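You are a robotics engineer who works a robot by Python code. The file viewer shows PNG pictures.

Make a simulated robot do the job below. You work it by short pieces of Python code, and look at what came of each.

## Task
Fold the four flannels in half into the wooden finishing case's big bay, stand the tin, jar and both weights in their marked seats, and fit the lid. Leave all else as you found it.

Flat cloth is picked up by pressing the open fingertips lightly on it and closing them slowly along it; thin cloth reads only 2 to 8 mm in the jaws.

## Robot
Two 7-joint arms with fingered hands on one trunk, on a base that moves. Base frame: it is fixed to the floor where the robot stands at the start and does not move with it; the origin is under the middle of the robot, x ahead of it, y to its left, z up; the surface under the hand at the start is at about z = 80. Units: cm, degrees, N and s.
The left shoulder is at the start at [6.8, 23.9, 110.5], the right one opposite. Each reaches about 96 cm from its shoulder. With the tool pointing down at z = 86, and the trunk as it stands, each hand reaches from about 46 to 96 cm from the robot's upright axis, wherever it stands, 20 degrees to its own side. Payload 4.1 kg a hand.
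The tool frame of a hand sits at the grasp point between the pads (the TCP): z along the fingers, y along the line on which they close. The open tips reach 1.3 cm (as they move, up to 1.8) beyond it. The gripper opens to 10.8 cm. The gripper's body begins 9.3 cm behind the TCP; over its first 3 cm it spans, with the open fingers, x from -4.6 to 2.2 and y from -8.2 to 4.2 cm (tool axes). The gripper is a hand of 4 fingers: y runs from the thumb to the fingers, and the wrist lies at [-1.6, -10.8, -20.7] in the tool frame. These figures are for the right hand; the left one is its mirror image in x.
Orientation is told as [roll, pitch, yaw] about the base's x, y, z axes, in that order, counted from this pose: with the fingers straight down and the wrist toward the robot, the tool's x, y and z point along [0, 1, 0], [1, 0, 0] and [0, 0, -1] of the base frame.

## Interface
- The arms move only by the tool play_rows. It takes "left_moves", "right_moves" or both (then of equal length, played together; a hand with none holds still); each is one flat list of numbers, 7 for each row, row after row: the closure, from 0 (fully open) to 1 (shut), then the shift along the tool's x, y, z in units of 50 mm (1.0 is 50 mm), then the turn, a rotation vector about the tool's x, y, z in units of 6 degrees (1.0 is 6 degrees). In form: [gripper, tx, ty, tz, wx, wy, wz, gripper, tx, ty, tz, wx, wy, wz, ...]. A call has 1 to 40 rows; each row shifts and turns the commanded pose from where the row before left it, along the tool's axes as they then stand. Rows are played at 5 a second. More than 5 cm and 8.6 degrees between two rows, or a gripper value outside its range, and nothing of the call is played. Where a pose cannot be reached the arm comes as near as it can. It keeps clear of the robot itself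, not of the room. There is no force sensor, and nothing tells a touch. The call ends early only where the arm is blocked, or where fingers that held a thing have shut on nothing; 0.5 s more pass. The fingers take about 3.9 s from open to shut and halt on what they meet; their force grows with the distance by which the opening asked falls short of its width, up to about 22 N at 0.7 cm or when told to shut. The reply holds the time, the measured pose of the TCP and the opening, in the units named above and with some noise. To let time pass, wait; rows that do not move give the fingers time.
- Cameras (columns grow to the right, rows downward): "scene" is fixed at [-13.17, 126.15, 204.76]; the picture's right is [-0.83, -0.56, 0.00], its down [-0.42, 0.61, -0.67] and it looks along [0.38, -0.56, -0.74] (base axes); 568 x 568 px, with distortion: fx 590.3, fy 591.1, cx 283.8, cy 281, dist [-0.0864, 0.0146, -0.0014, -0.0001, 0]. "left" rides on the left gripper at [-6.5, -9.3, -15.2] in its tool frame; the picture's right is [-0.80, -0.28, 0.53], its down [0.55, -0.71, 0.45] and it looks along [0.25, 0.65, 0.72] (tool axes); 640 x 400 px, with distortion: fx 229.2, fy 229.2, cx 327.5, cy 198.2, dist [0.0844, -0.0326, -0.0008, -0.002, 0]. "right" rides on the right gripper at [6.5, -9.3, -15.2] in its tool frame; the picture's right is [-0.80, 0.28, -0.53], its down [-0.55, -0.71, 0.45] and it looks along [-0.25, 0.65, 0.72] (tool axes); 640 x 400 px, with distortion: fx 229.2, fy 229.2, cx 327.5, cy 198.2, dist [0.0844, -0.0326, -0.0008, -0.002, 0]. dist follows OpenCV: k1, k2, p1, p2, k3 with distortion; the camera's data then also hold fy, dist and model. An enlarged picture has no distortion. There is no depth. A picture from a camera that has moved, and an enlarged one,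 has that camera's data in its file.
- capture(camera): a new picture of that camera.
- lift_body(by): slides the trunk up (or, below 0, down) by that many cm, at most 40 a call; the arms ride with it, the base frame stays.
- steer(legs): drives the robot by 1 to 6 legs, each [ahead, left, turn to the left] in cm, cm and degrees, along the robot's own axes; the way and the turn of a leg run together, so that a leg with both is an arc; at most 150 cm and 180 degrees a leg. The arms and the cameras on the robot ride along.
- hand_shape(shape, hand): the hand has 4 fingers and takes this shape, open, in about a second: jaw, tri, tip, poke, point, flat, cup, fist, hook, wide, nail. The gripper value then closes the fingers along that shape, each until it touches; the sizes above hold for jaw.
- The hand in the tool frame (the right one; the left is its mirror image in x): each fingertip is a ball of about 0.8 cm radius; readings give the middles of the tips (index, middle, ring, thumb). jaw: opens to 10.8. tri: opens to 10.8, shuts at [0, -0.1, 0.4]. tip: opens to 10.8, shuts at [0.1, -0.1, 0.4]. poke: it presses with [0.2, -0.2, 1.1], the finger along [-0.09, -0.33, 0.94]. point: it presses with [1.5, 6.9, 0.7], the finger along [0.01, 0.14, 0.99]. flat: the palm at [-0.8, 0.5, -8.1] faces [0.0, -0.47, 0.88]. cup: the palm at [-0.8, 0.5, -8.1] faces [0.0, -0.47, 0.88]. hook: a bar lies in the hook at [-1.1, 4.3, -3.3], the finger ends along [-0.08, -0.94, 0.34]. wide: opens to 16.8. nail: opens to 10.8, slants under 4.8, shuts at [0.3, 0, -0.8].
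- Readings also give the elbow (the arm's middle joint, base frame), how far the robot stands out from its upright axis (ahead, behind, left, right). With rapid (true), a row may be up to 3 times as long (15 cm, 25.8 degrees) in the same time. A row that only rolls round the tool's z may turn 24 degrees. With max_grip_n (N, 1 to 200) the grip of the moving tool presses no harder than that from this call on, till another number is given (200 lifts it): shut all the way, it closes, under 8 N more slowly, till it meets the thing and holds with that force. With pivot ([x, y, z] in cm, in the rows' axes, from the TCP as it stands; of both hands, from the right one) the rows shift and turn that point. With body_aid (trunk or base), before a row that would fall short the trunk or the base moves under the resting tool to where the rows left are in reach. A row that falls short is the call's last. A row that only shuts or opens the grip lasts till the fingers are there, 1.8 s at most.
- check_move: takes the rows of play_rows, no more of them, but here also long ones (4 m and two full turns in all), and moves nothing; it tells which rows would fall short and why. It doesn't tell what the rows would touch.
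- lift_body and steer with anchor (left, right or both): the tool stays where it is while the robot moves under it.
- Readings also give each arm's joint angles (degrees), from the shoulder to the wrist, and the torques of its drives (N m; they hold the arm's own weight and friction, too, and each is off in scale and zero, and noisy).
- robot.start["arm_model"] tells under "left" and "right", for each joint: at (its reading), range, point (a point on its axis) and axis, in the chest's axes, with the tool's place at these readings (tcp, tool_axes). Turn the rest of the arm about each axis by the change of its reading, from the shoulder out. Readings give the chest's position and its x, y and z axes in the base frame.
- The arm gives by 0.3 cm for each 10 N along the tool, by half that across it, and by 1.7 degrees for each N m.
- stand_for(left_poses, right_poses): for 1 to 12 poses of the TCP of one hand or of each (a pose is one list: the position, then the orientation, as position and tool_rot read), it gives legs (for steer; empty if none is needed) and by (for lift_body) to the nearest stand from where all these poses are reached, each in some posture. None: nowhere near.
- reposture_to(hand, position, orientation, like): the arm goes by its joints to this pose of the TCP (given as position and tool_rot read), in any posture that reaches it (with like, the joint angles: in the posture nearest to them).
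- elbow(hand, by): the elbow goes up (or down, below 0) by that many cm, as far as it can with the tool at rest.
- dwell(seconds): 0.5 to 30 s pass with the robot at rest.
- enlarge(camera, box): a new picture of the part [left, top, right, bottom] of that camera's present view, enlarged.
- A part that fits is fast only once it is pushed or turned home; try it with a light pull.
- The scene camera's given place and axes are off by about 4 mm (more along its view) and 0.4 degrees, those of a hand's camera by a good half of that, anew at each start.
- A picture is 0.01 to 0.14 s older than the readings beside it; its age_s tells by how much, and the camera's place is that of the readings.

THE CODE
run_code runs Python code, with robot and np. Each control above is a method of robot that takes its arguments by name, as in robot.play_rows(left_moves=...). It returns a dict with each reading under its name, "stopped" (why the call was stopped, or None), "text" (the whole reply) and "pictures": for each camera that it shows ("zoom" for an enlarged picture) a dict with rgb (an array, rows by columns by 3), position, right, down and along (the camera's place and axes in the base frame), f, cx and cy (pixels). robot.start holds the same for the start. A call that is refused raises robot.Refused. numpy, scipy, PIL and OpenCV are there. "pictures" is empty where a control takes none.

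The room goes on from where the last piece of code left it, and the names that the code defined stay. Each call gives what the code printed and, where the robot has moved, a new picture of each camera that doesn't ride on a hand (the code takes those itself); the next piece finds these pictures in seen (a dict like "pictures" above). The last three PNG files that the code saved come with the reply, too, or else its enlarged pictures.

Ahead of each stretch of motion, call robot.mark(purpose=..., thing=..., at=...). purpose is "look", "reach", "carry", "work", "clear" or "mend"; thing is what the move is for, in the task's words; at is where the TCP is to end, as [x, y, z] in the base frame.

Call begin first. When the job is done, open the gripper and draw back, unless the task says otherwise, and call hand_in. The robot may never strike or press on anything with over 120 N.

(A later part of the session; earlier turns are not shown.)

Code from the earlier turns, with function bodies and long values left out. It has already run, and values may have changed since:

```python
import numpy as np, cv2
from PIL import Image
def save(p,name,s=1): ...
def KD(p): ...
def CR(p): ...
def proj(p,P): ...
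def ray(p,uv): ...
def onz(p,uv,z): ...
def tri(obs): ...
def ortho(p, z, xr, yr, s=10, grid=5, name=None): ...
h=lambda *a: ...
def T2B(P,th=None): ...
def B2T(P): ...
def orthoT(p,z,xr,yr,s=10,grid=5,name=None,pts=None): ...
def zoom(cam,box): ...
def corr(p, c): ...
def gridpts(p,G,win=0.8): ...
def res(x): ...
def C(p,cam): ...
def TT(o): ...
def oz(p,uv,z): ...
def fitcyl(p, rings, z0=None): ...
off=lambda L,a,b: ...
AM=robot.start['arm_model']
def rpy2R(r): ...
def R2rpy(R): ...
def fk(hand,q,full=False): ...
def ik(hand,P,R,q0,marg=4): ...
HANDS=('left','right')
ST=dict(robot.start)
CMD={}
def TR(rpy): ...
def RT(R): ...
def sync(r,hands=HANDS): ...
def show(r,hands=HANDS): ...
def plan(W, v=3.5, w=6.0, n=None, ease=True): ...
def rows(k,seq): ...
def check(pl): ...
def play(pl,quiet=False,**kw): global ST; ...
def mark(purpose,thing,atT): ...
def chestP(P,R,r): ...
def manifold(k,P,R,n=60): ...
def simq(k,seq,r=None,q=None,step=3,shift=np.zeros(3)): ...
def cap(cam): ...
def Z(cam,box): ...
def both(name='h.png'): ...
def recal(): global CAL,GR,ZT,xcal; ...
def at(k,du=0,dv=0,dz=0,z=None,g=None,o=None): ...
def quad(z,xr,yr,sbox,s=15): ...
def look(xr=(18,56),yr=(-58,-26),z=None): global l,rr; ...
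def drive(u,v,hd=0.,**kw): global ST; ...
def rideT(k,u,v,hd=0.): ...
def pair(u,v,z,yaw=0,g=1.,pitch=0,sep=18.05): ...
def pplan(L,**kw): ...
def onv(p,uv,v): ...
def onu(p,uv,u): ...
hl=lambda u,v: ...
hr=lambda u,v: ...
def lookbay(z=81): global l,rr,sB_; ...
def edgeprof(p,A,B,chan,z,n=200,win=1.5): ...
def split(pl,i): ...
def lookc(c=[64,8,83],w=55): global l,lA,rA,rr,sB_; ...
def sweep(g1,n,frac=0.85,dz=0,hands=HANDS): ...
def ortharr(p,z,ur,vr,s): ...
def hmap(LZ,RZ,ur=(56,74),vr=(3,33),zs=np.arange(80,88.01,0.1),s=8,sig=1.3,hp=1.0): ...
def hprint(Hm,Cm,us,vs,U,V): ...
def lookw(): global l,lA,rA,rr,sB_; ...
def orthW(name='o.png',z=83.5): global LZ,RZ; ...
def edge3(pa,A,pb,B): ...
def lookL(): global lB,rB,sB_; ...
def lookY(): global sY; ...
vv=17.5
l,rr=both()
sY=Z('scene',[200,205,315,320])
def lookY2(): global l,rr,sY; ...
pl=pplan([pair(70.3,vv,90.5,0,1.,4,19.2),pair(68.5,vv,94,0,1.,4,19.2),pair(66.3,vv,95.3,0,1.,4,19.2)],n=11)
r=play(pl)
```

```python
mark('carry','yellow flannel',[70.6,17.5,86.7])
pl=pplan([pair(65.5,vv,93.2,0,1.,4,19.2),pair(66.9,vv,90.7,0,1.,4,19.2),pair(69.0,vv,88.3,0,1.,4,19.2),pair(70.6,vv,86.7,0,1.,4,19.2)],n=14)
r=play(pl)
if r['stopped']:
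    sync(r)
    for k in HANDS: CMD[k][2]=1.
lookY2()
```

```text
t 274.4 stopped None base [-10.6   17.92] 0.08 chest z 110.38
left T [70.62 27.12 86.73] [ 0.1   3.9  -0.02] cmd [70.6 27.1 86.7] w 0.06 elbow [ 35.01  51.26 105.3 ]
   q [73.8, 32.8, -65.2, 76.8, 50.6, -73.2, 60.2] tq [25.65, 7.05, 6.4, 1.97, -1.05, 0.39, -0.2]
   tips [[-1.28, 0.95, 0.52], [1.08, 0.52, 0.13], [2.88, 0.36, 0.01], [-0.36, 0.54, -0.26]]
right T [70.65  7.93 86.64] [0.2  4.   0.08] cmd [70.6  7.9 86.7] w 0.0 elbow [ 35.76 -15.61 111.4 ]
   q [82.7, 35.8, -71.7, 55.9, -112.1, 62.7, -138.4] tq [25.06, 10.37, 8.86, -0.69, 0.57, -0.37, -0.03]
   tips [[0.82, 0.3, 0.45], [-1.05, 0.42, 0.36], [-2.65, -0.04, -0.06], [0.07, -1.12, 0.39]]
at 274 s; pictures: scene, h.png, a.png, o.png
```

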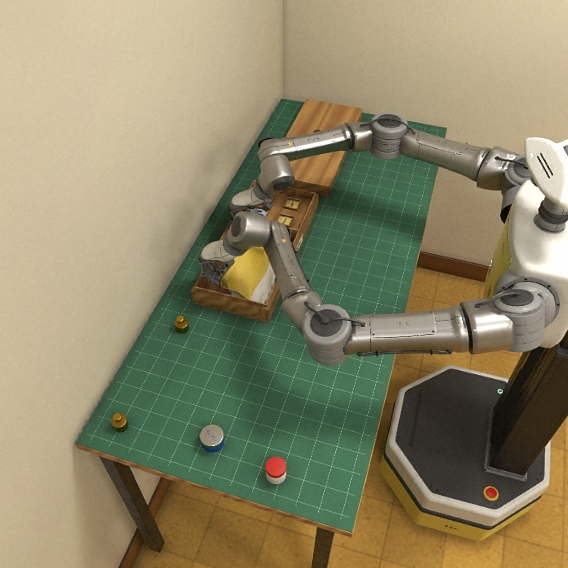

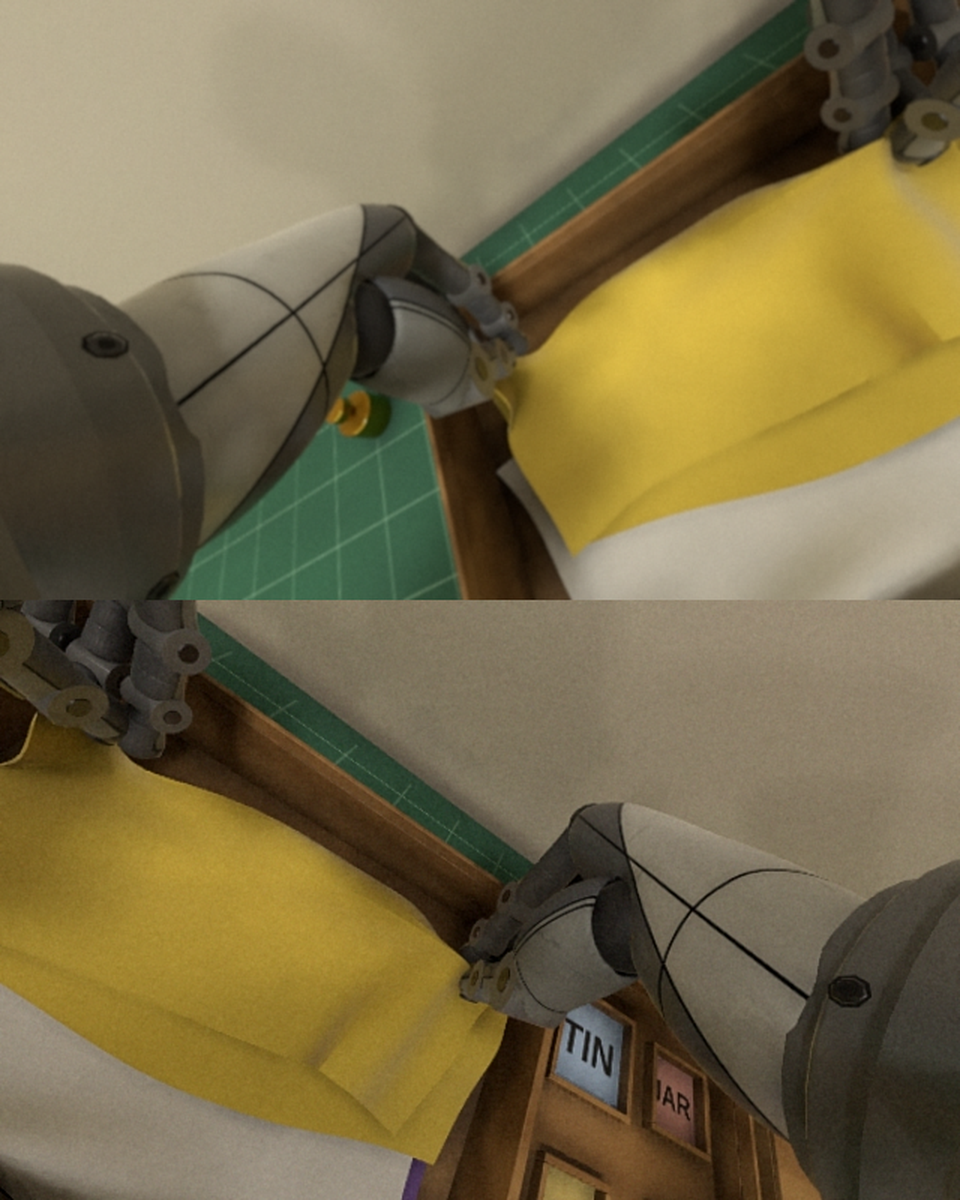

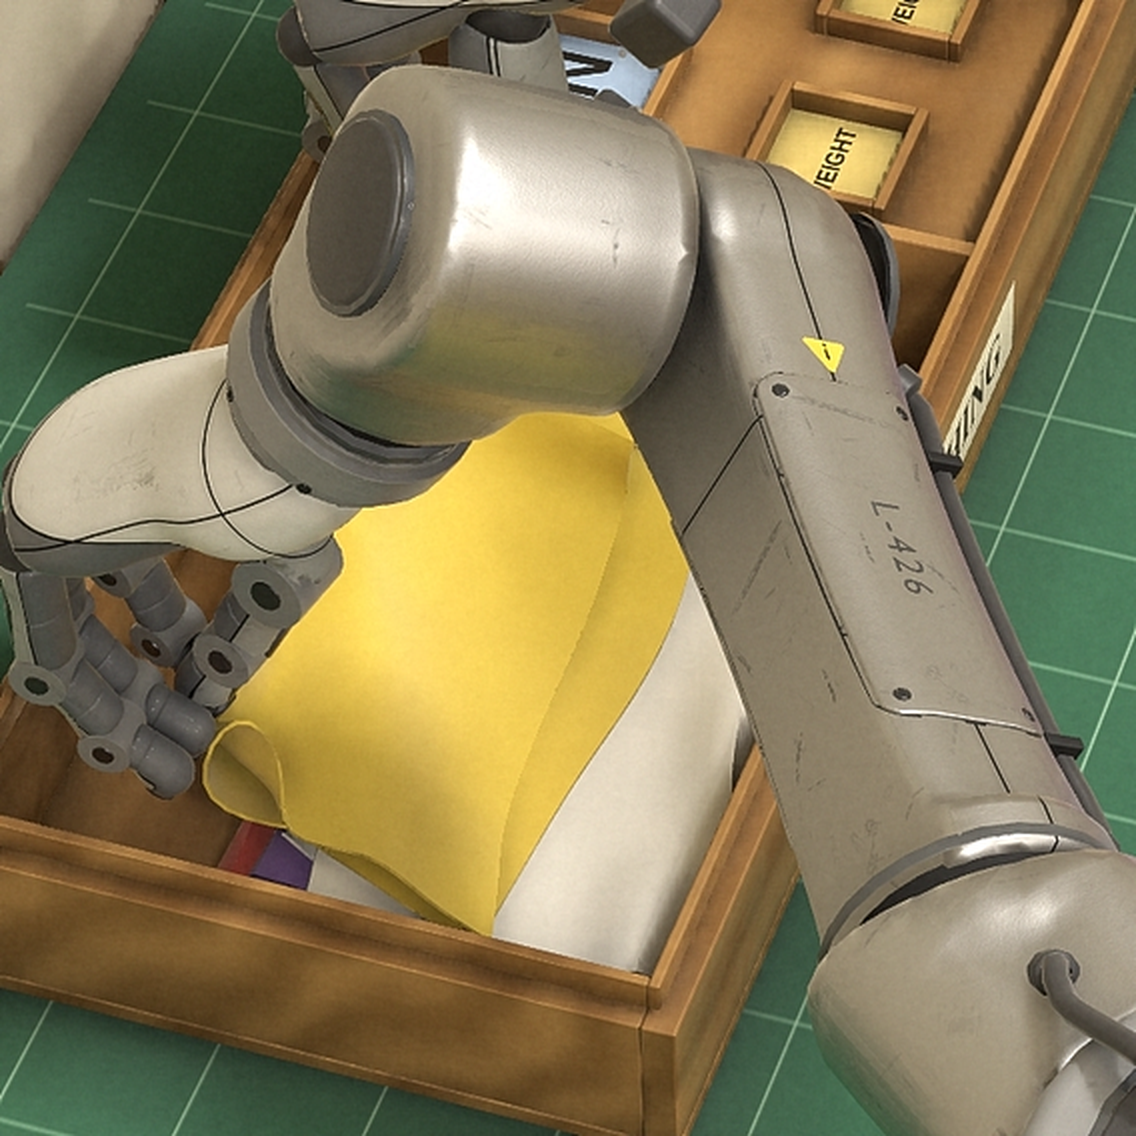

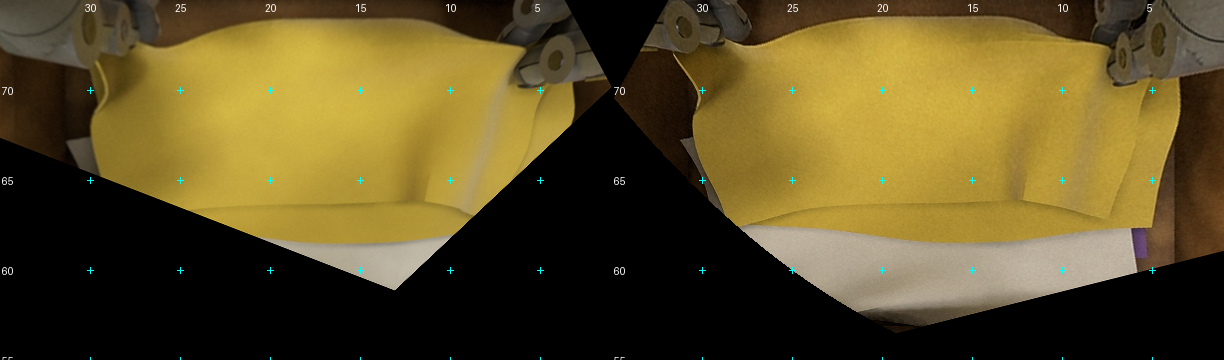

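```python
mark('clear','yellow flannel',[64,17.5,95])
pl=pplan([pair(70.6,vv,86.8,0,.85,3,19.2),pair(70.5,vv,87.4,0,.68,2,19.2),pair(70,vv,90.5,0,.58,1,19.2),pair(64,vv,95,0,.45,0,19.2)],n=15)
r=play(pl)
if r['stopped']:
    sync(r)
lookY2()
```

```text
t 278.0 stopped None base [-10.6   17.92] 0.08 chest z 110.5
left T [64.   27.09 95.  ] [-0.2   0.2   0.08] cmd [64.  27.1 95. ] w 5.52 elbow [ 33.62  56.14 108.3 ]
   q [74.7, 41.3, -61.1, 98.6, 50.1, -84.4, 69.5] tq [23.64, 6.82, 7.43, 1.58, -1.07, 0.25, -0.2]
   tips [[-0.91, 3.57, 0.34], [1.03, 3.73, 0.41], [2.81, 3.7, 0.02], [0.35, -3.64, 0.31]]
right T [64.03  7.85 95.  ] [ 0.1  -0.1  -0.02] cmd [64.   7.9 95. ] w 5.49 elbow [ 33.63 -21.14 116.6 ]
   q [87.1, 46.5, -70.5, 79.3, -114.6, 71.0, -124.9] tq [23.6, 7.46, 11.29, -2.34, 0.37, -0.19, -0.12]
   tips [[0.88, 3.65, 0.42], [-1.0, 3.6, 0.34], [-2.77, 3.66, 0.08], [-0.42, -3.65, 0.33]]
at 278 s; pictures: scene, h.png, a.png, o.png
```

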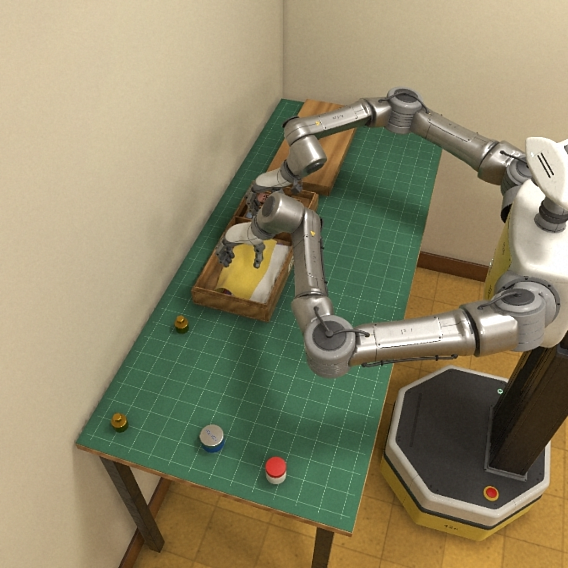

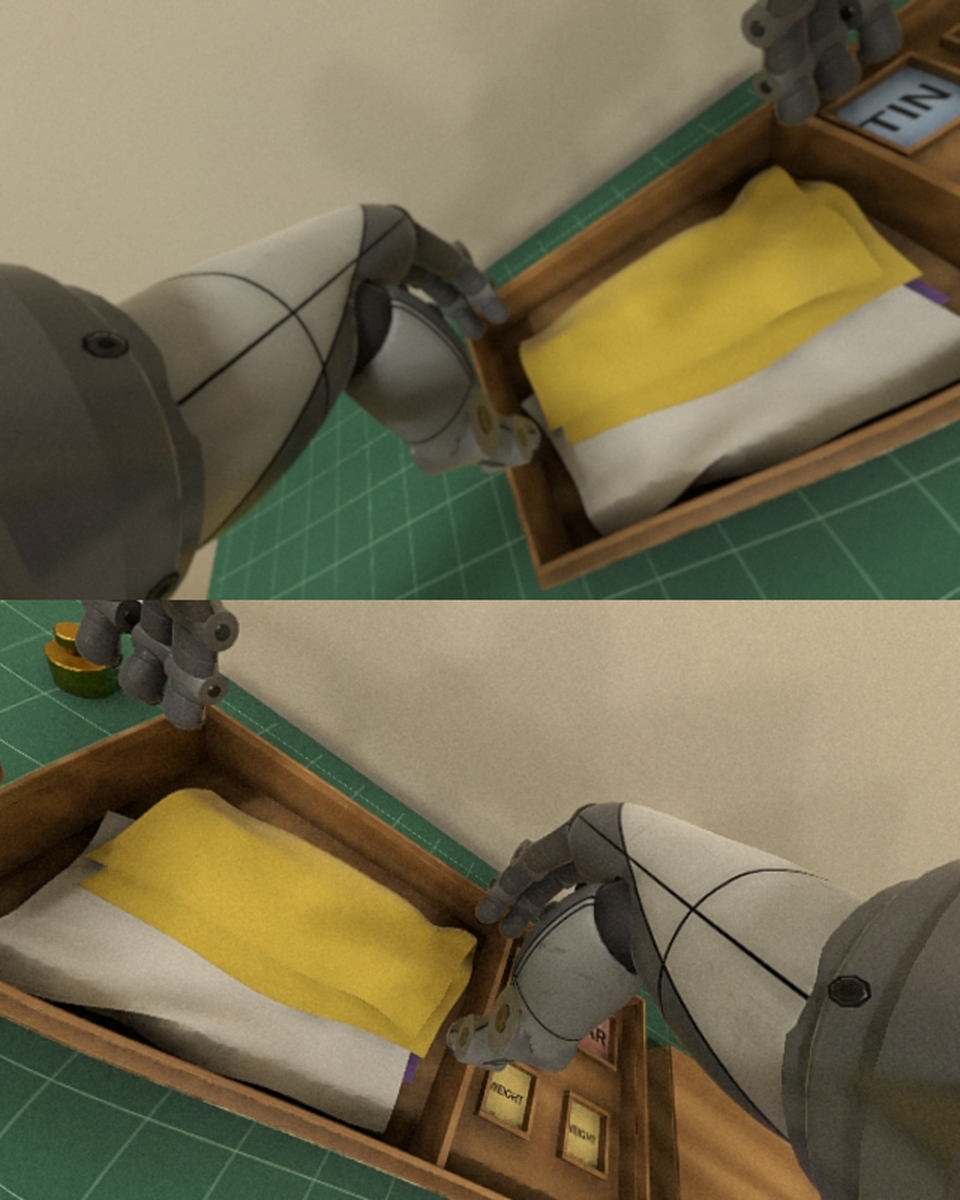

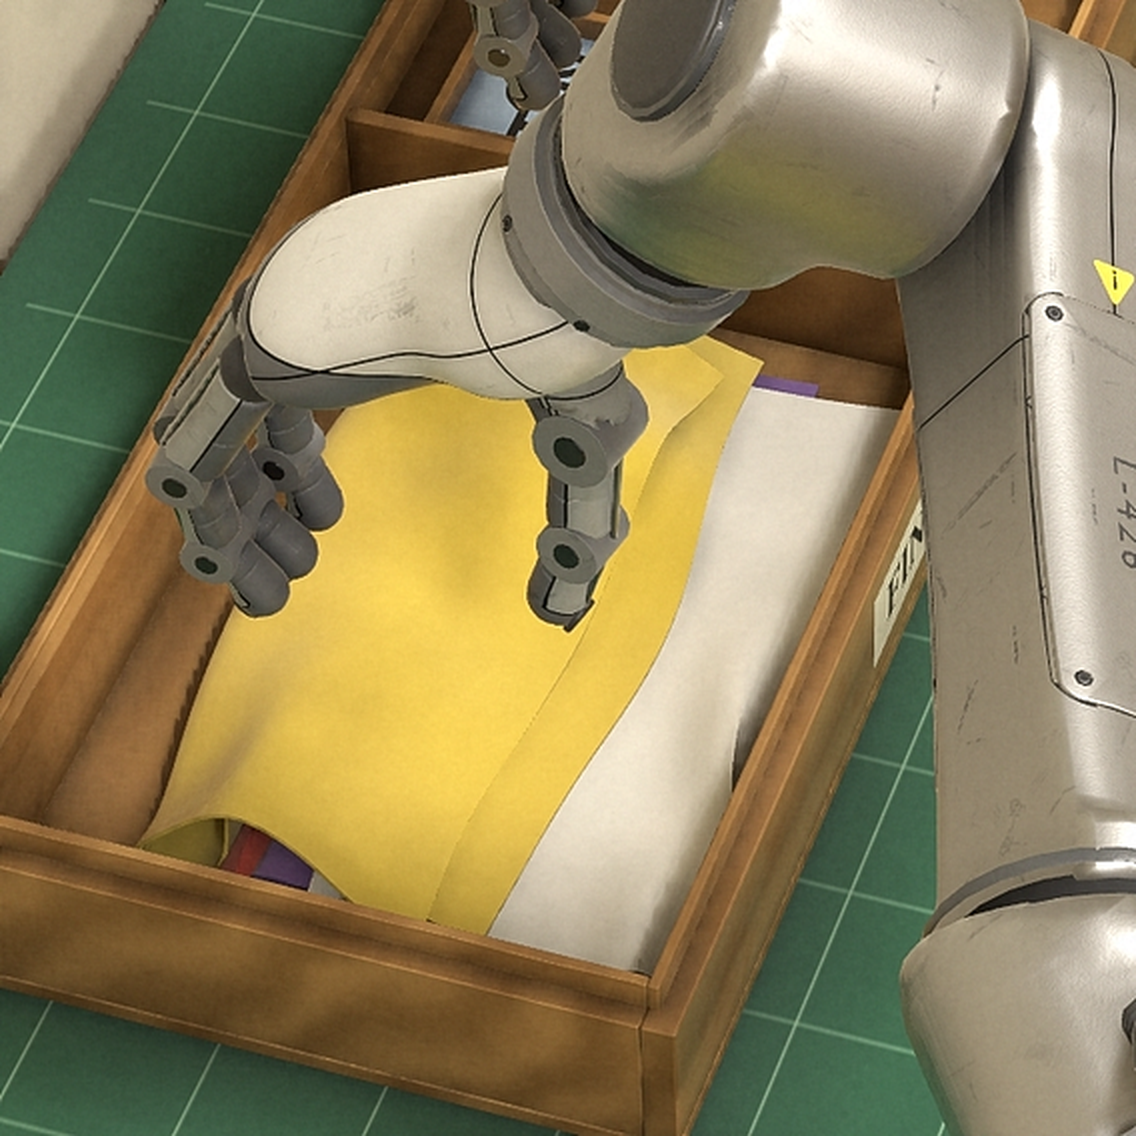

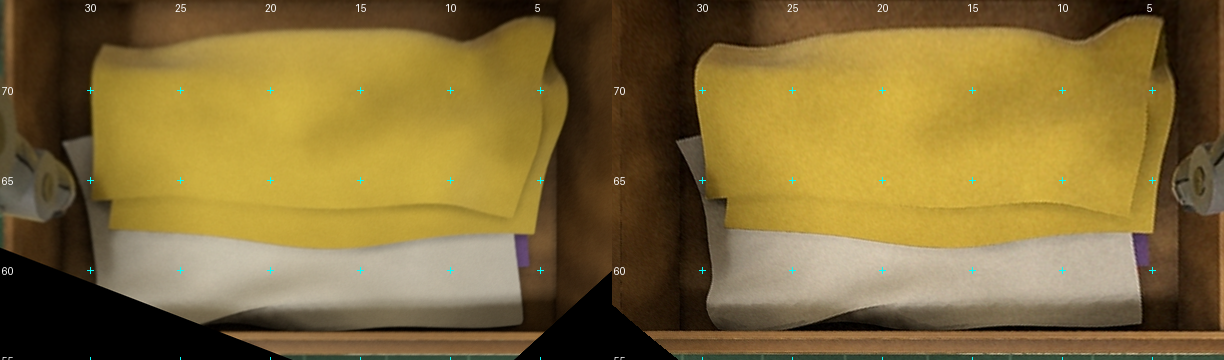

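```python
x,y,hd=ST['robot x, y, heading'];b0=B2T([x,y,0])
def tryposes(k,stand,poses,q=None,dz=0):
    sh=-T2B(np.array([stand[0],stand[1],0])-b0)-[0,0,dz]
    q=np.array(ST[k+'_joint angles']) if q is None else q
    prev=None
    for name,p,o in poses:
        seq=[(np.array(p,float),np.array(o,float))] if prev is None else [(prev[0]+(np.array(p)-prev[0])*t,prev[1]+(np.array(o)-prev[1])*t) for t in np.linspace(0.1,1,10)]
        emax=0
        for pp,oo in seq:
            q,e=ik(k,*chestP(T2B(pp)+sh,TR(oo),ST),q);emax=max(emax,e)
        prev=(np.array(p,float),np.array(o,float))
        el=B2T(np.array(ST['chest axes']).T@fk(k,q,True)[2][3]+ST['chest position']-sh)
        print('  %-8s'%name,np.round(q),round(emax,2),el.round(0))
for stand in [(3,21),(6,18)]:
    print(stand)
    tryposes('left',stand,[('start',(64,35,95),(0,0,0)),('tin',(56.4,70.4,82.4),(0,0,15)),('up',(62,40,94),(0,0,-10)),('TIN',(71.5,-2.5,86.2),(0,0,-45)),('up',(62,40,94),(0,0,-10)),('jar',(40.1,73.5,83),(0,0,35)),('up',(62,40,94),(0,0,-10)),('JAR',(71.45,-10.55,86.8),(0,0,-45)),('w1',(76.65,42.4,82),(0,0,-10)),('W2',(62.4,-10.35,85.7),(0,0,-45)),('w2',(78.7,73.4,82),(0,0,15)),('W1',(62.4,-2.3,85.7),(0,0,-45))])
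    tryposes('right',stand,[('start',(60,-5,97),(0,0,0)),('park',(56,-32,98),(0,0,0)),('lid',(64.2,-46.3,87),(0,0,-10)),('up',(64.2,-46.3,96),(0,0,-10)),('case',(66.4,8.7,92),(0,0,-10))])
```

```text
(3, 21)
  start    [ 67.  55. -58. 129.  51. -93.  81.] 0.0 [ 42.  68. 108.]
  tin      [ 27.  98. -54. 125.  39. -46.  80.] 0.0 [ 16.  82. 116.]
  up       [ 62.  67. -56. 133.  53. -80.  70.] 0.0 [ 36.  74. 109.]
  TIN      [ 81.   8. -71.  73.  56. -59.  40.] 0.0 [ 49.  37. 105.]
  up       [ 62.  67. -56. 133.  53. -80.  70.] 0.0 [ 36.  74. 109.]
  jar      [  -3.   26.   29.  140.   19. -111.   25.] 3.15 [11. 63. 77.]
  up       [  42.   39.  -23.  131.   41. -109.   48.] 3.15 [38. 64. 91.]
  JAR      [ 80. -12. -51.  49.  43. -65.  25.] 0.0 [ 44.  25. 103.]
  w1       [ 44.  37. -33.  97.  36. -79.  35.] 0.0 [39. 62. 91.]
  W2       [ 69.  -9. -55.  74.  33. -77.  38.] 0.0 [44. 29. 96.]
  w2       [ 40.  50. -19.  76.  40. -71.  28.] 0.0 [35. 70. 95.]
  W1       [ 62.   0. -53.  90.  33. -83.  37.] 0.0 [45. 36. 93.]
  start    [  81.   81.  -68.  117. -108.   70. -120.] 0.0 [ 32. -35. 120.]
  park     [ 109.  112. -115.  103.  -84.   45. -168.] 1.18 [ 13. -40. 123.]
  lid      [  41.   95.  -55.   76.  -89.   39. -168.] 3.92 [ 20. -40. 115.]
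  up       [  43.   98.  -46.   77.  -89.   50. -168.] 4.54 [ 19. -40. 118.]
  case     [  72.   49.  -53.  105. -129.   94. -107.] 1.74 [ 45. -23. 109.]
(6, 18)
  start    [ 64.  61. -56. 135.  52. -92.  82.] 0.0 [ 42.  68. 108.]
  tin      [ 23. 105. -57. 125.  35. -37.  84.] 0.0 [ 17.  79. 119.]
  up       [ 59.  74. -55. 139.  54. -77.  70.] 0.0 [ 36.  74. 111.]
  TIN      [ 79.  14. -71.  85.  53. -63.  46.] 0.0 [ 53.  38. 104.]
  up       [ 59.  74. -55. 139.  54. -77.  70.] 0.0 [ 36.  74. 111.]
  jar      [  -5.   25.   38.  140.   23. -111.   18.] 4.09 [12. 59. 77.]
  up       [  37.   42.  -19.  137.   44. -110.   47.] 4.09 [38. 63. 90.]
  JAR      [ 73.  -6. -52.  67.  39. -73.  31.] 0.0 [48. 27. 99.]
  w1       [ 39.  40. -30. 104.  36. -81.  35.] 0.0 [39. 62. 90.]
  W2       [ 64.  -6. -56.  86.  31. -83.  41.] 0.0 [47. 29. 94.]
  w2       [ 35.  53. -15.  79.  42. -71.  26.] 0.0 [35. 69. 94.]
  W1       [ 58.   3. -53. 100.  32. -88.  39.] 0.0 [47. 36. 91.]
  start    [  83.   79.  -68.  123. -110.   74. -112.] 0.0 [ 36. -37. 120.]
  park     [  70.  115.  -77.  109.  -81.   43. -167.] 0.0 [ 14. -42. 124.]
  lid      [  27.   97.  -40.   82.  -89.   40. -168.] 2.16 [ 21. -44. 115.]
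  up       [  23.   99.  -24.   82.  -89.   53. -168.] 2.78 [ 20. -44. 117.]
  case     [  68.   42.  -46.  109. -134.  104. -107.] 0.0 [ 49. -23. 105.]
at 278 s; pictures: none, as the robot has not moved
```

```python
def branch(k,stand,p,o,dz=0,seed=None):
    # walk the self-motion of the present wrist branch; return best-margin postures
    sh=-T2B(np.array([stand[0],stand[1],0])-b0)-[0,0,dz]
    P,R=chestP(T2B(p)+sh,TR(o),ST);rg=np.array(AM[k]['range']);out=[]
    seed=np.array(ST[k+'_joint angles']) if seed is None else seed
    for d in (-60,-40,-20,0,20,40):
        q0=seed.copy();q0[2]+=d;q0[0]-=d*0.7
        q,e=ik(k,P,R,q0,marg=1)
        if e<0.05 and np.sign(q[5])==np.sign(seed[5]):
            el=B2T(np.array(ST['chest axes']).T@fk(k,q,True)[2][3]+ST['chest position']-sh)
            m=np.minimum(q-rg[:,0],rg[:,1]-q);m[3]=min(m[3],q[3]-15);out.append((round(m.min()),int(m.argmin())+1,round(el[2])))
    return out
for stand,dz in [((0,21),0),((2,18),0),((2,18),6)]:
    print(stand,dz)
    for nm,p,o in [('tin',(56.4,70.4,82.4),(0,0,0)),('jar0',(40.1,73.5,83),(0,0,0)),('jar-20',(40.1,73.5,83),(0,0,-20)),('jarup',(42,70,92),(0,0,-20)),('mid',(62,40,94),(0,0,-20)),('TIN',(71.5,-2.5,86.2),(0,0,-45)),('JAR',(71.45,-10.55,86.8),(0,0,-45)),('w2',(78.7,73.4,82),(0,0,0)),('W2',(62.4,-10.35,85.7),(0,0,-45))]:
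        print('  ',nm,branch('left',stand,p,o,dz))
    for nm,p,o in [('park',(56,-25,98),(0,0,-10)),('lid',(64.2,-46.3,87),(0,0,-30)),('lidup',(64.2,-46.3,94),(0,0,-30)),('case',(66.4,8.7,90),(0,0,-30))]:
        print('  R',nm,branch('right',stand,p,o,dz))
```

```text
(0, 21) 0
   tin [(20, 3, 122), (27, 4, 120), (26, 4, 119), (26, 4, 117), (26, 4, 108), (27, 4, 95)]
   jar0 [(6, 3, 120), (11, 4, 122), (12, 4, 123), (13, 4, 125), (9, 4, 86), (9, 4, 87)]
   jar-20 [(12, 3, 120), (13, 4, 123), (12, 4, 125), (14, 4, 86), (14, 4, 86)]
   jarup [(8, 4, 118), (8, 4, 121), (7, 4, 124), (7, 4, 126), (9, 4, 87), (9, 4, 88)]
   mid [(17, 4, 127), (17, 4, 122), (17, 4, 116), (17, 4, 109), (18, 4, 102), (19, 4, 98)]
   TIN [(32, 2, 113), (31, 2, 111), (30, 2, 108), (28, 2, 105), (25, 2, 103), (23, 2, 101)]
   JAR [(14, 2, 111), (13, 2, 110), (12, 2, 109), (11, 2, 108), (10, 2, 107), (8, 2, 106)]
   w2 [(51, 3, 114), (52, 4, 111), (52, 4, 108), (51, 4, 104), (50, 4, 101), (49, 4, 99)]
   W2 [(26, 2, 114), (25, 2, 111), (24, 2, 108), (22, 2, 105), (19, 2, 102), (16, 2, 100)]
  R park [(14, 3, 127), (32, 7, 125), (31, 7, 124), (31, 7, 123), (30, 7, 121), (28, 7, 115)]
  R lid [(16, 7, 121), (18, 7, 120), (19, 7, 118), (19, 7, 116), (18, 7, 112), (15, 7, 108)]
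  R lidup [(14, 7, 124), (15, 7, 122), (16, 7, 120), (16, 7, 118), (15, 7, 115), (13, 7, 111)]
  R case [(30, 3, 130), (42, 6, 126), (32, 6, 121), (23, 6, 115), (15, 6, 110), (8, 6, 105)]
(2, 18) 0
   tin [(16, 3, 122), (27, 4, 121), (26, 4, 120), (26, 4, 119), (27, 4, 97), (28, 4, 94)]
   jar0 [(10, 3, 120), (12, 4, 122), (13, 4, 124), (14, 4, 125), (11, 4, 86), (11, 4, 86)]
   jar-20 [(9, 3, 117), (16, 4, 120), (17, 4, 85), (17, 4, 86)]
   jarup [(11, 4, 116), (10, 4, 119), (10, 4, 122), (10, 4, 125), (7, 6, 86), (9, 6, 87)]
   mid [(14, 4, 127), (13, 4, 123), (13, 4, 117), (14, 4, 110), (15, 4, 103), (15, 4, 98)]
   TIN [(39, 2, 115), (38, 2, 112), (37, 2, 108), (34, 2, 104), (31, 2, 101), (28, 2, 99)]
   JAR [(25, 2, 113), (25, 2, 111), (23, 2, 108), (22, 2, 106), (19, 2, 104), (17, 2, 102)]
   w2 [(53, 3, 114), (53, 4, 111), (53, 4, 108), (52, 4, 105), (51, 4, 101), (50, 4, 99)]
   W2 [(31, 2, 115), (31, 2, 111), (29, 2, 107), (27, 2, 104), (24, 2, 101), (21, 2, 98)]
  R park [(14, 3, 127), (31, 4, 126), (31, 4, 124), (31, 4, 123), (31, 4, 121), (32, 4, 116)]
  R lid [(18, 3, 124), (29, 7, 122), (29, 7, 120), (28, 7, 117), (27, 7, 114), (24, 7, 110)]
  R lidup [(17, 3, 125), (24, 7, 124), (24, 7, 122), (24, 7, 120), (23, 7, 117), (21, 7, 112)]
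  R case [(31, 3, 130), (39, 6, 126), (29, 6, 121), (20, 6, 115), (11, 6, 110), (5, 6, 105)]
(2, 18) 6
   tin [(32, 3, 124), (33, 4, 124), (32, 4, 122), (31, 4, 120), (31, 4, 117), (31, 4, 100)]
   jar0 [(1, 3, 128), (1, 3, 128), (1, 3, 128), (1, 3, 128), (1, 3, 128), (15, 4, 93)]
   jar-20 [(20, 4, 92)]
   jarup [(11, 4, 125), (11, 4, 128), (10, 4, 130), (12, 4, 92), (12, 4, 92)]
   mid [(16, 4, 129), (15, 4, 125), (15, 4, 120), (15, 4, 113), (16, 4, 106), (16, 4, 101)]
   TIN [(36, 2, 118), (36, 2, 114), (35, 2, 111), (32, 2, 107), (30, 2, 104), (27, 2, 102)]
   JAR [(22, 2, 116), (22, 2, 113), (21, 2, 111), (19, 2, 109), (17, 2, 107), (16, 2, 107)]
   w2 [(49, 4, 116), (49, 4, 114), (49, 4, 111), (48, 4, 108), (47, 4, 105), (46, 4, 102)]
   W2 [(28, 2, 117), (28, 2, 114), (27, 2, 110), (25, 2, 106), (23, 2, 103), (20, 2, 101)]
  R park [(10, 3, 134), (29, 3, 131), (29, 4, 129), (29, 4, 128), (30, 4, 126), (30, 4, 122)]
  R lid [(19, 3, 127), (32, 3, 126), (33, 7, 123), (32, 7, 121), (29, 7, 118), (25, 7, 113)]
  R lidup [(17, 3, 130), (28, 7, 128), (28, 7, 126), (28, 7, 124), (26, 7, 121), (23, 7, 116)]
  R case [(32, 3, 132), (40, 6, 128), (31, 6, 123), (22, 6, 117), (14, 6, 112), (8, 6, 107)]
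at 278 s; pictures: none, as the robot has not moved
```

```python
mark('reach','tin',[56.4,70.4,90])
r=robot.hand_shape(shape='tri',hand='left');ST=r;CMD['left'][2]=0.
print(r['left_fingertips'],r['left_width'],r['left_shape'])
pl=plan({'left':[((56,50,95),[0,0,0],.1),((45.8,70.3,90),[0,0,-5],.18)],'right':[((56,-10,95),[0,0,-5],.45),((47.4,-26,93),[0,0,-10],.45)]},v=4.2)
r=robot.check_move(**{k+'_moves':rows(k,s) for k,s in pl.items()});assert 'every row' in r['text'],r['text']
r=play(pl)
gs={k:CMD[k][2] for k in HANDS}
r=drive(0.0,18.0)
for k in HANDS: CMD[k][2]=gs[k]
l,rr=both()
```

```text
[[-0.95, 6.1, 0.33], [0.94, 6.14, 0.48], [2.76, -0.72, -5.71], [0.7, -6.12, 0.16]] 10.58 tri
t 282.3 stopped None base [-10.6   17.92] 0.08 chest z 110.42
left T [45.81 70.37 90.08] [-0.1  -0.1  -4.92] cmd [45.8 70.3 90. ] w 8.85 elbow [  1.99  78.78 119.3 ]
   q [34.6, 103.3, -48.8, 116.9, 75.1, -37.3, 34.3] tq [10.83, 14.98, 7.11, -0.32, -0.85, 0.5, -0.13]
   tips [[-1.04, 5.18, 0.44], [0.93, 5.31, 0.43], [2.73, -0.88, -5.97], [0.62, -5.21, 0.36]]
right T [ 47.39 -25.97  93.  ] [  0.1   -0.2  -10.02] cmd [ 47.4 -26.   93. ] w 5.88 elbow [  7.86 -42.07 120.2 ]
   q [67.0, 97.2, -68.4, 106.8, -104.2, 53.5, -134.6] tq [13.35, 12.23, 10.06, -3.46, 0.39, -0.29, -0.15]
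   tips [[0.93, 3.68, 0.45], [-1.02, 3.63, 0.36], [-2.79, 3.78, 0.07], [-0.36, -3.8, 0.32]]
t 284.2 stopped None base [-0.23 17.32] 0.18 chest z 110.42
left T [55.99 70.57 90.12] [ 0.    0.   -4.72] cmd [55.99 70.57 90.12] w 8.85 elbow [ 12.23  78.92 119.3 ]
   q [34.6, 103.3, -48.8, 117.0, 75.0, -37.5, 34.5] tq [10.46, 14.71, 7.01, -0.41, -0.86, 0.51, -0.15]
   tips [[-1.04, 5.18, 0.44], [0.93, 5.31, 0.43], [2.73, -0.88, -5.97], [0.62, -5.21, 0.36]]
right T [ 57.79 -25.76  93.07] [ 0.1  -0.2  -9.92] cmd [ 57.79 -25.76  93.07] w 5.88 elbow [ 18.4  -42.01 120.2 ]
   q [67.0, 97.3, -68.3, 106.8, -104.1, 53.7, -134.7] tq [13.69, 11.84, 10.2, -4.05, 0.37, -0.45, -0.14]
   tips [[0.93, 3.68, 0.45], [-1.02, 3.63, 0.36], [-2.79, 3.78, 0.07], [-0.36, -3.8, 0.32]]
at 284 s; pictures: scene, h.png
```

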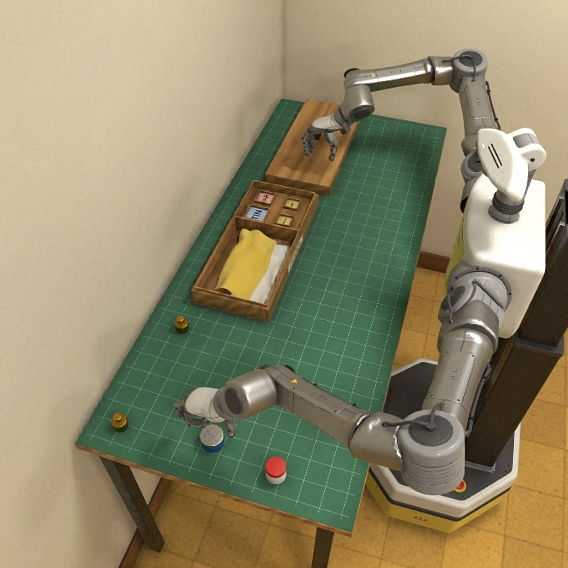

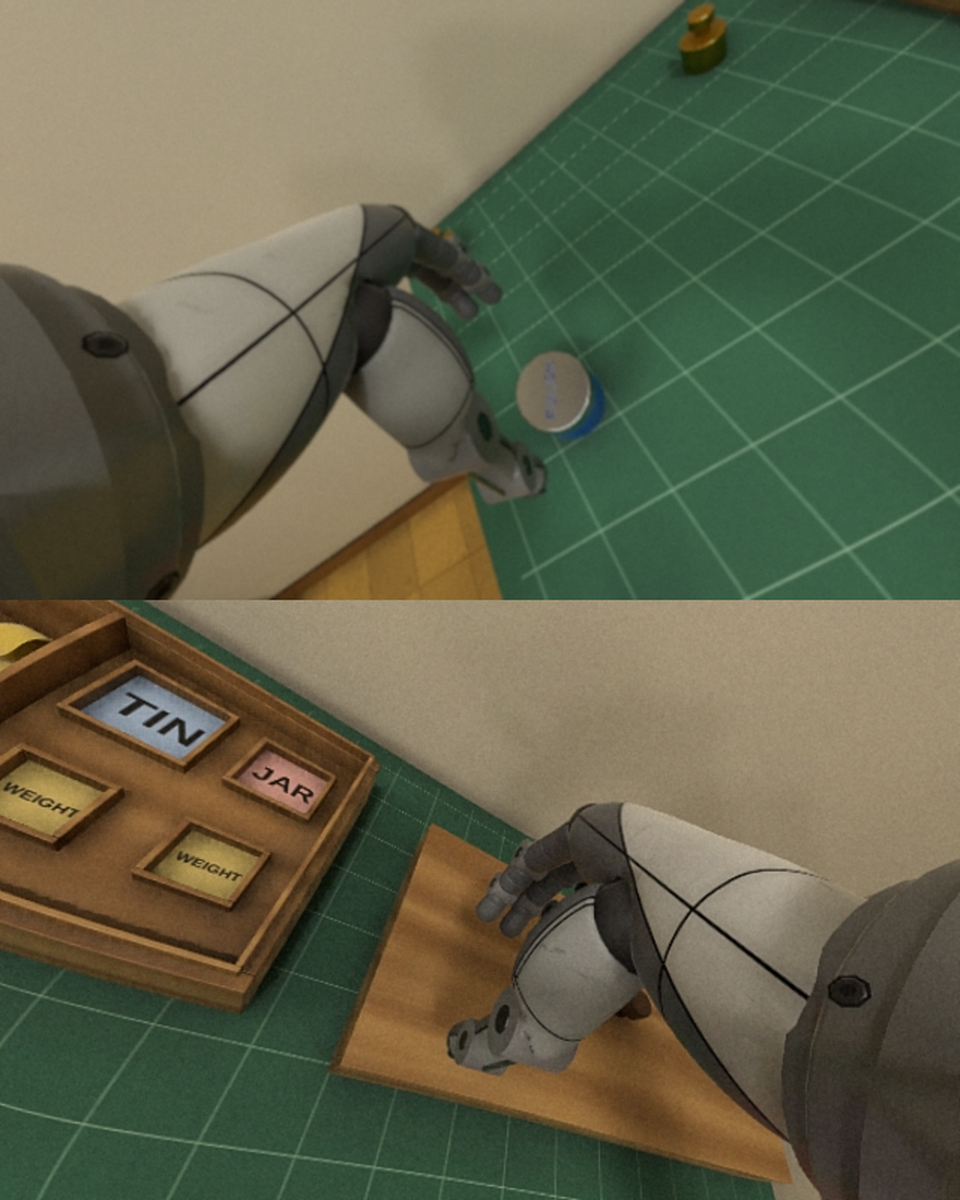

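```python
rS=Z('right',[0,30,240,215]);save(rS,'a.png',2)
sS=Z('scene',[240,182,306,236]);save(sS,'b.png',2)
lT=Z('left',[325,225,425,300]);save(lT,'c.png',2)
```

```text
at 284 s; pictures: a.png, b.png, c.png
```

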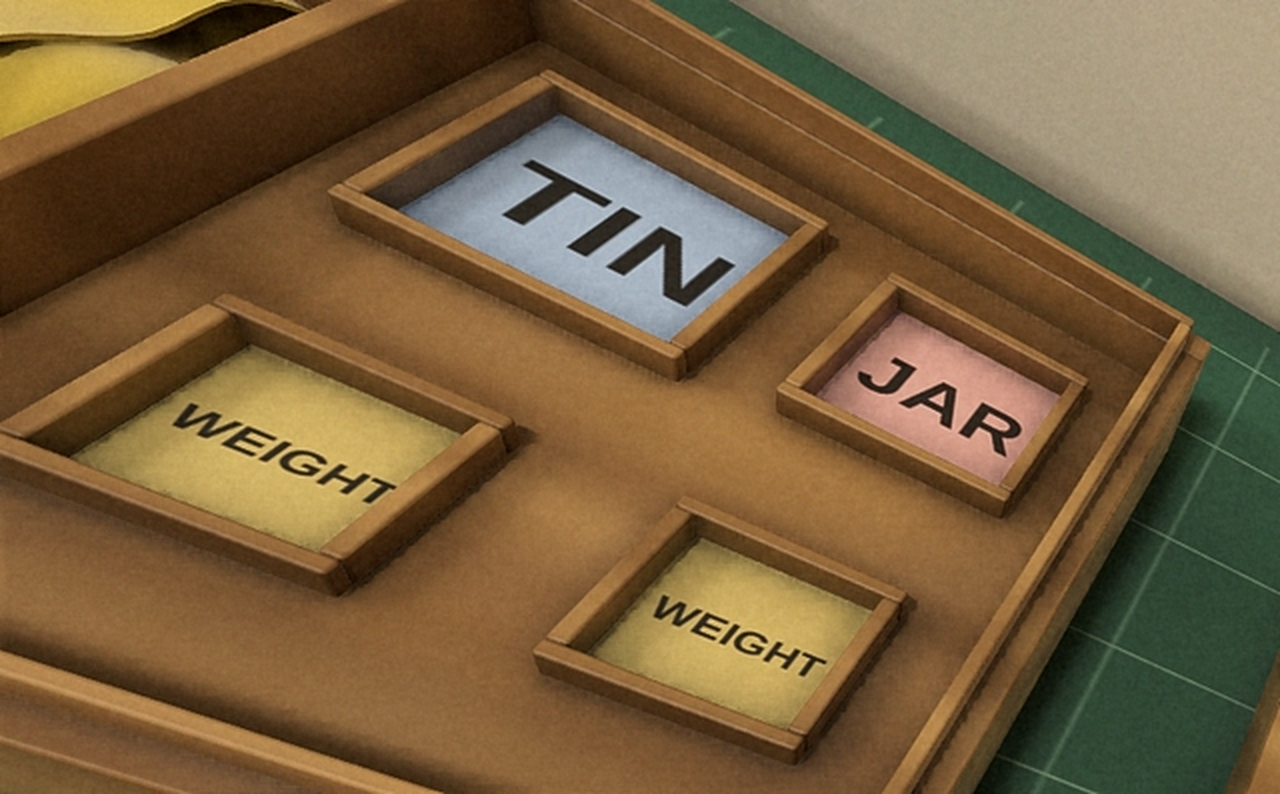

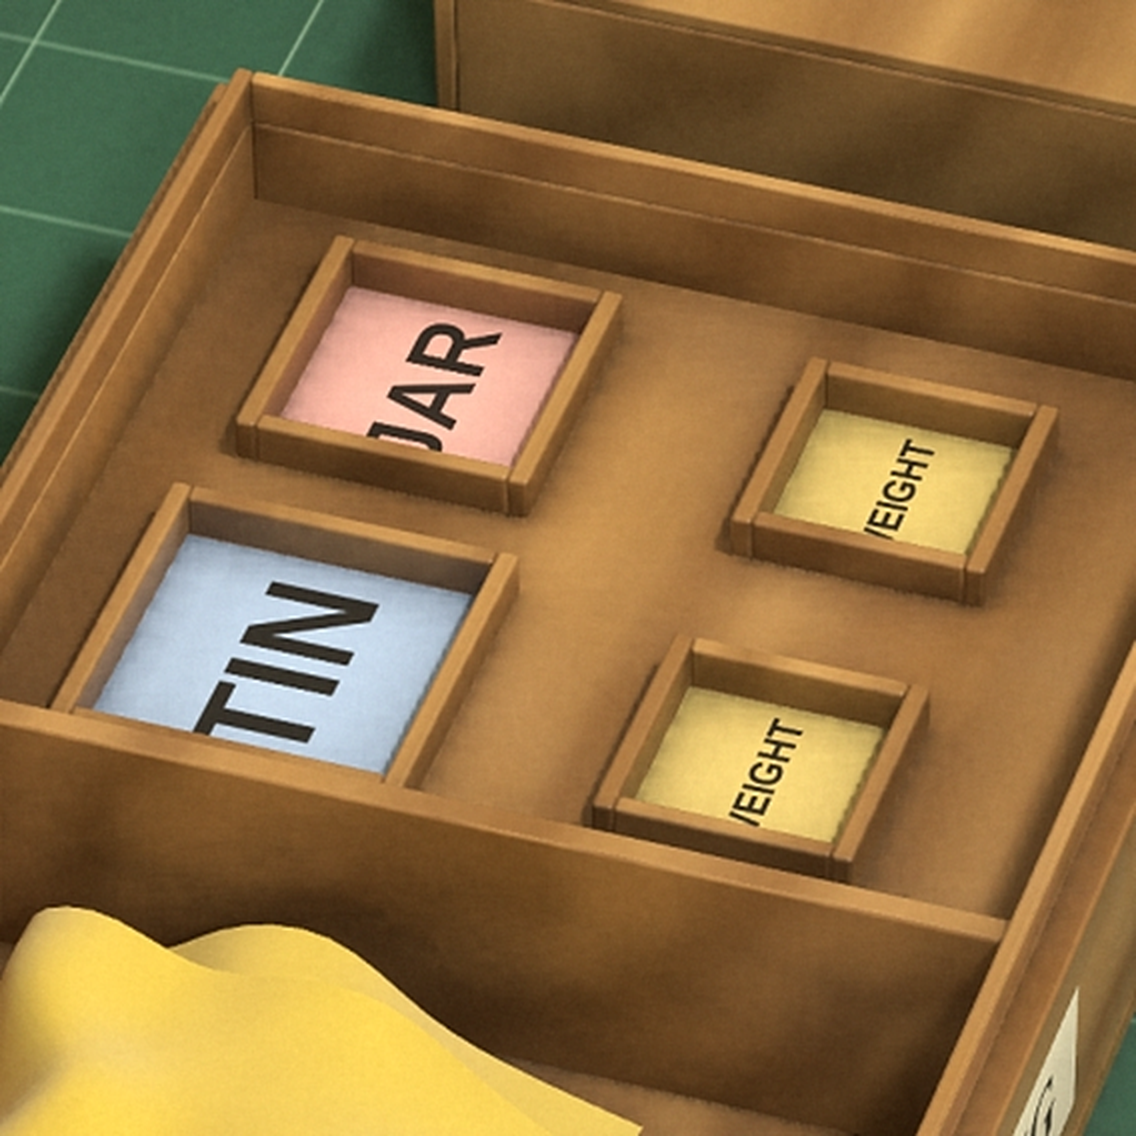

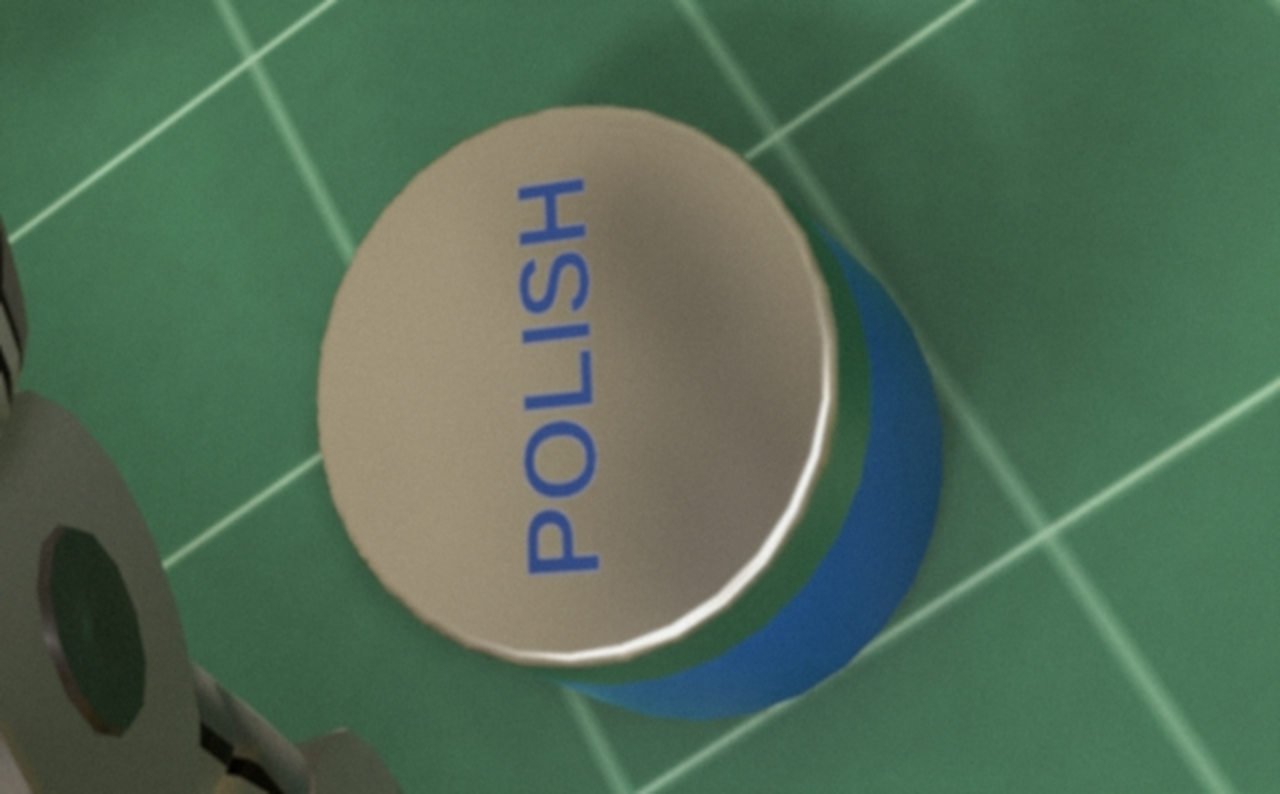

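```python
R_={'TIN':dict(FL=(546,71),FR=(830,223),NR=(679,360),NL=(328,193)),'JAR':dict(FL=(893,274),FR=(1089,380),NR=(1003,500),NL=(777,388)),
'W1':dict(FL=(222,295),FR=(515,421),NR=(336,574)),'W2':dict(FL=(686,498),FR=(908,595),NR=(801,748),NL=(534,654))}
S__={'JAR':dict(FR=(336,237),NR=(622,294),NL=(527,486),FL=(236,423)),'TIN':dict(FR=(172,483),NR=(518,556)),
'W2':dict(FR=(809,358),NR=(1058,408),NL=(983,574),FL=(731,520)),'W1':dict(FR=(677,636),NR=(929,688),NL=(853,862),FL=(594,807))}
for n in R_:
    for c in R_[n]:
        if c in S__[n]: print(n,c,TT([(rS,h(*R_[n][c])),(sS,h(*S__[n][c]))]))
for z in (84.2,):
  for n in R_:
    print(n,'right',{c:oz(rS,[h(*p)],z)[0][:2].round(2).tolist() for c,p in R_[n].items()})
    print(n,'scene',{c:oz(sS,[h(*p)],z)[0][:2].round(2).tolist() for c,p in S__[n].items()})
bot=[h(*p) for p in [(878,278),(925,350),(943,440),(925,550),(880,632),(800,695),(700,719),(620,707)]]
top=[h(*p) for p in [(600,105),(700,130),(790,205),(836,350),(810,490),(740,598),(600,665),(480,655),(380,585),(319,420),(355,255),(460,150)]]
print(fitcyl(lT,[(bot,0),(top,0)]))
```

```text
TIN FR (array([74.69, -5.76, 84.24]), [0.02, 0.02])
TIN NR (array([68.08, -5.81, 84.21]), [0.02, 0.02])
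JAR FL (array([74.14, -7.69, 84.22]), [0.01, 0.01])
JAR FR (array([ 74.16, -13.28,  84.21]), [0.01, 0.01])
JAR NR (array([ 68.52, -13.23,  84.29]), [0.0, 0.0])
JAR NL (array([68.56, -7.67, 84.24]), [0.05, 0.05])
W1 FL (array([64.63,  0.16, 84.25]), [0.01, 0.01])
W1 FR (array([64.68, -4.64, 84.2 ]), [0.02, 0.02])
W1 NR (array([60.01, -4.72, 84.19]), [0.04, 0.04])
W2 FL (array([64.68, -7.91, 84.2 ]), [0.02, 0.02])
W2 FR (array([ 64.71, -12.68,  84.17]), [0.02, 0.02])
W2 NR (array([ 60.  , -12.73,  84.21]), [0.04, 0.04])
W2 NL (array([59.94, -7.92, 84.19]), [0.0, 0.0])
TIN right {'FL': [74.64, 0.91], 'FR': [74.76, -5.74], 'NR': [68.12, -5.8], 'NL': [68.08, 0.87]}
TIN scene {'FR': [74.68, -5.77], 'NR': [68.06, -5.8]}
JAR right {'FL': [74.17, -7.68], 'FR': [74.19, -13.28], 'NR': [68.59, -13.21], 'NL': [68.66, -7.65]}
JAR scene {'FR': [74.15, -13.27], 'NR': [68.56, -13.34], 'NL': [68.52, -7.67], 'FL': [74.14, -7.7]}
W1 right {'FL': [64.65, 0.2], 'FR': [64.71, -4.63], 'NR': [60.05, -4.72]}
W1 scene {'FR': [64.66, -4.63], 'NR': [59.96, -4.68], 'NL': [59.9, 0.07], 'FL': [64.66, 0.11]}
W2 right {'FL': [64.66, -7.91], 'FR': [64.66, -12.68], 'NR': [60.05, -12.72], 'NL': [59.94, -7.93]}
W2 scene {'FR': [64.72, -12.66], 'NR': [59.96, -12.72], 'NL': [59.93, -7.91], 'FL': [64.7, -7.92]}
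(array([56.61, 70.41, 82.9 ,  2.72]), np.float64(0.05635436659245263))
at 284 s; pictures: none, as the robot has not moved
```

```python
SEAT={'TIN':np.array([71.39,-2.45]),'JAR':np.array([71.35,-10.47]),'W1':np.array([62.32,-2.28]),'W2':np.array([62.33,-10.31])}
def ok(pl):
    r=robot.check_move(**{k+'_moves':rows(k,s) for k,s in pl.items()});assert 'every row' in r['text'],r['text'][:400]
def hold(k,g,n):
    P,R,g0=CMD[k];return {k:[(P,R,float(x)) for x in np.linspace(g0,g,n+1)[1:]]}
mark('reach','tin',[56.6,70.4,82.2])
pl=plan({'left':[((56.6,70.4,85.5),[0,0,-5],.26),((56.6,70.4,82.2),[0,0,-5],.3)]},n=7);ok(pl)
play(pl)
r=play(hold('left',1.0,1),max_grip_n=9)
lT=Z('left',[280,190,420,320]);save(lT,'a.png',2)
sT=Z('scene',[175,395,250,465]);save(sT,'b.png',2)
```

```text
t 286.0 stopped None base [-0.23 17.32] 0.18 chest z 110.42
left T [56.65 70.4  82.18] [ 0.    0.   -4.72] cmd [56.6 70.4 82.2] w 7.62 elbow [ 13.95  79.47 114.3 ]
   q [28.7, 96.0, -51.1, 113.7, 61.7, -33.3, 40.6] tq [10.68, 16.15, 7.06, 0.5, -0.85, 0.6, -0.11]
   tips [[-0.91, 4.59, 0.43], [1.05, 4.53, 0.36], [2.67, -0.82, -5.97], [0.55, -4.62, 0.26]]
t 287.9 stopped None base [-0.23 17.32] 0.18 chest z 110.42
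left T [56.65 70.4  82.15] [ 0.    0.   -4.72] cmd [56.6 70.4 82.2] w 4.7 elbow [ 13.95  79.47 114.3 ]
   q [28.6, 96.0, -51.1, 113.7, 61.6, -33.3, 40.6] tq [11.1, 16.27, 7.07, 0.54, -0.82, 0.57, -0.15]
   tips [[-0.85, 3.0, 0.38], [0.85, 2.97, 0.41], [2.7, -0.87, -6.36], [0.3, -3.42, 0.22]]
at 288 s; pictures: scene, a.png, b.png
```

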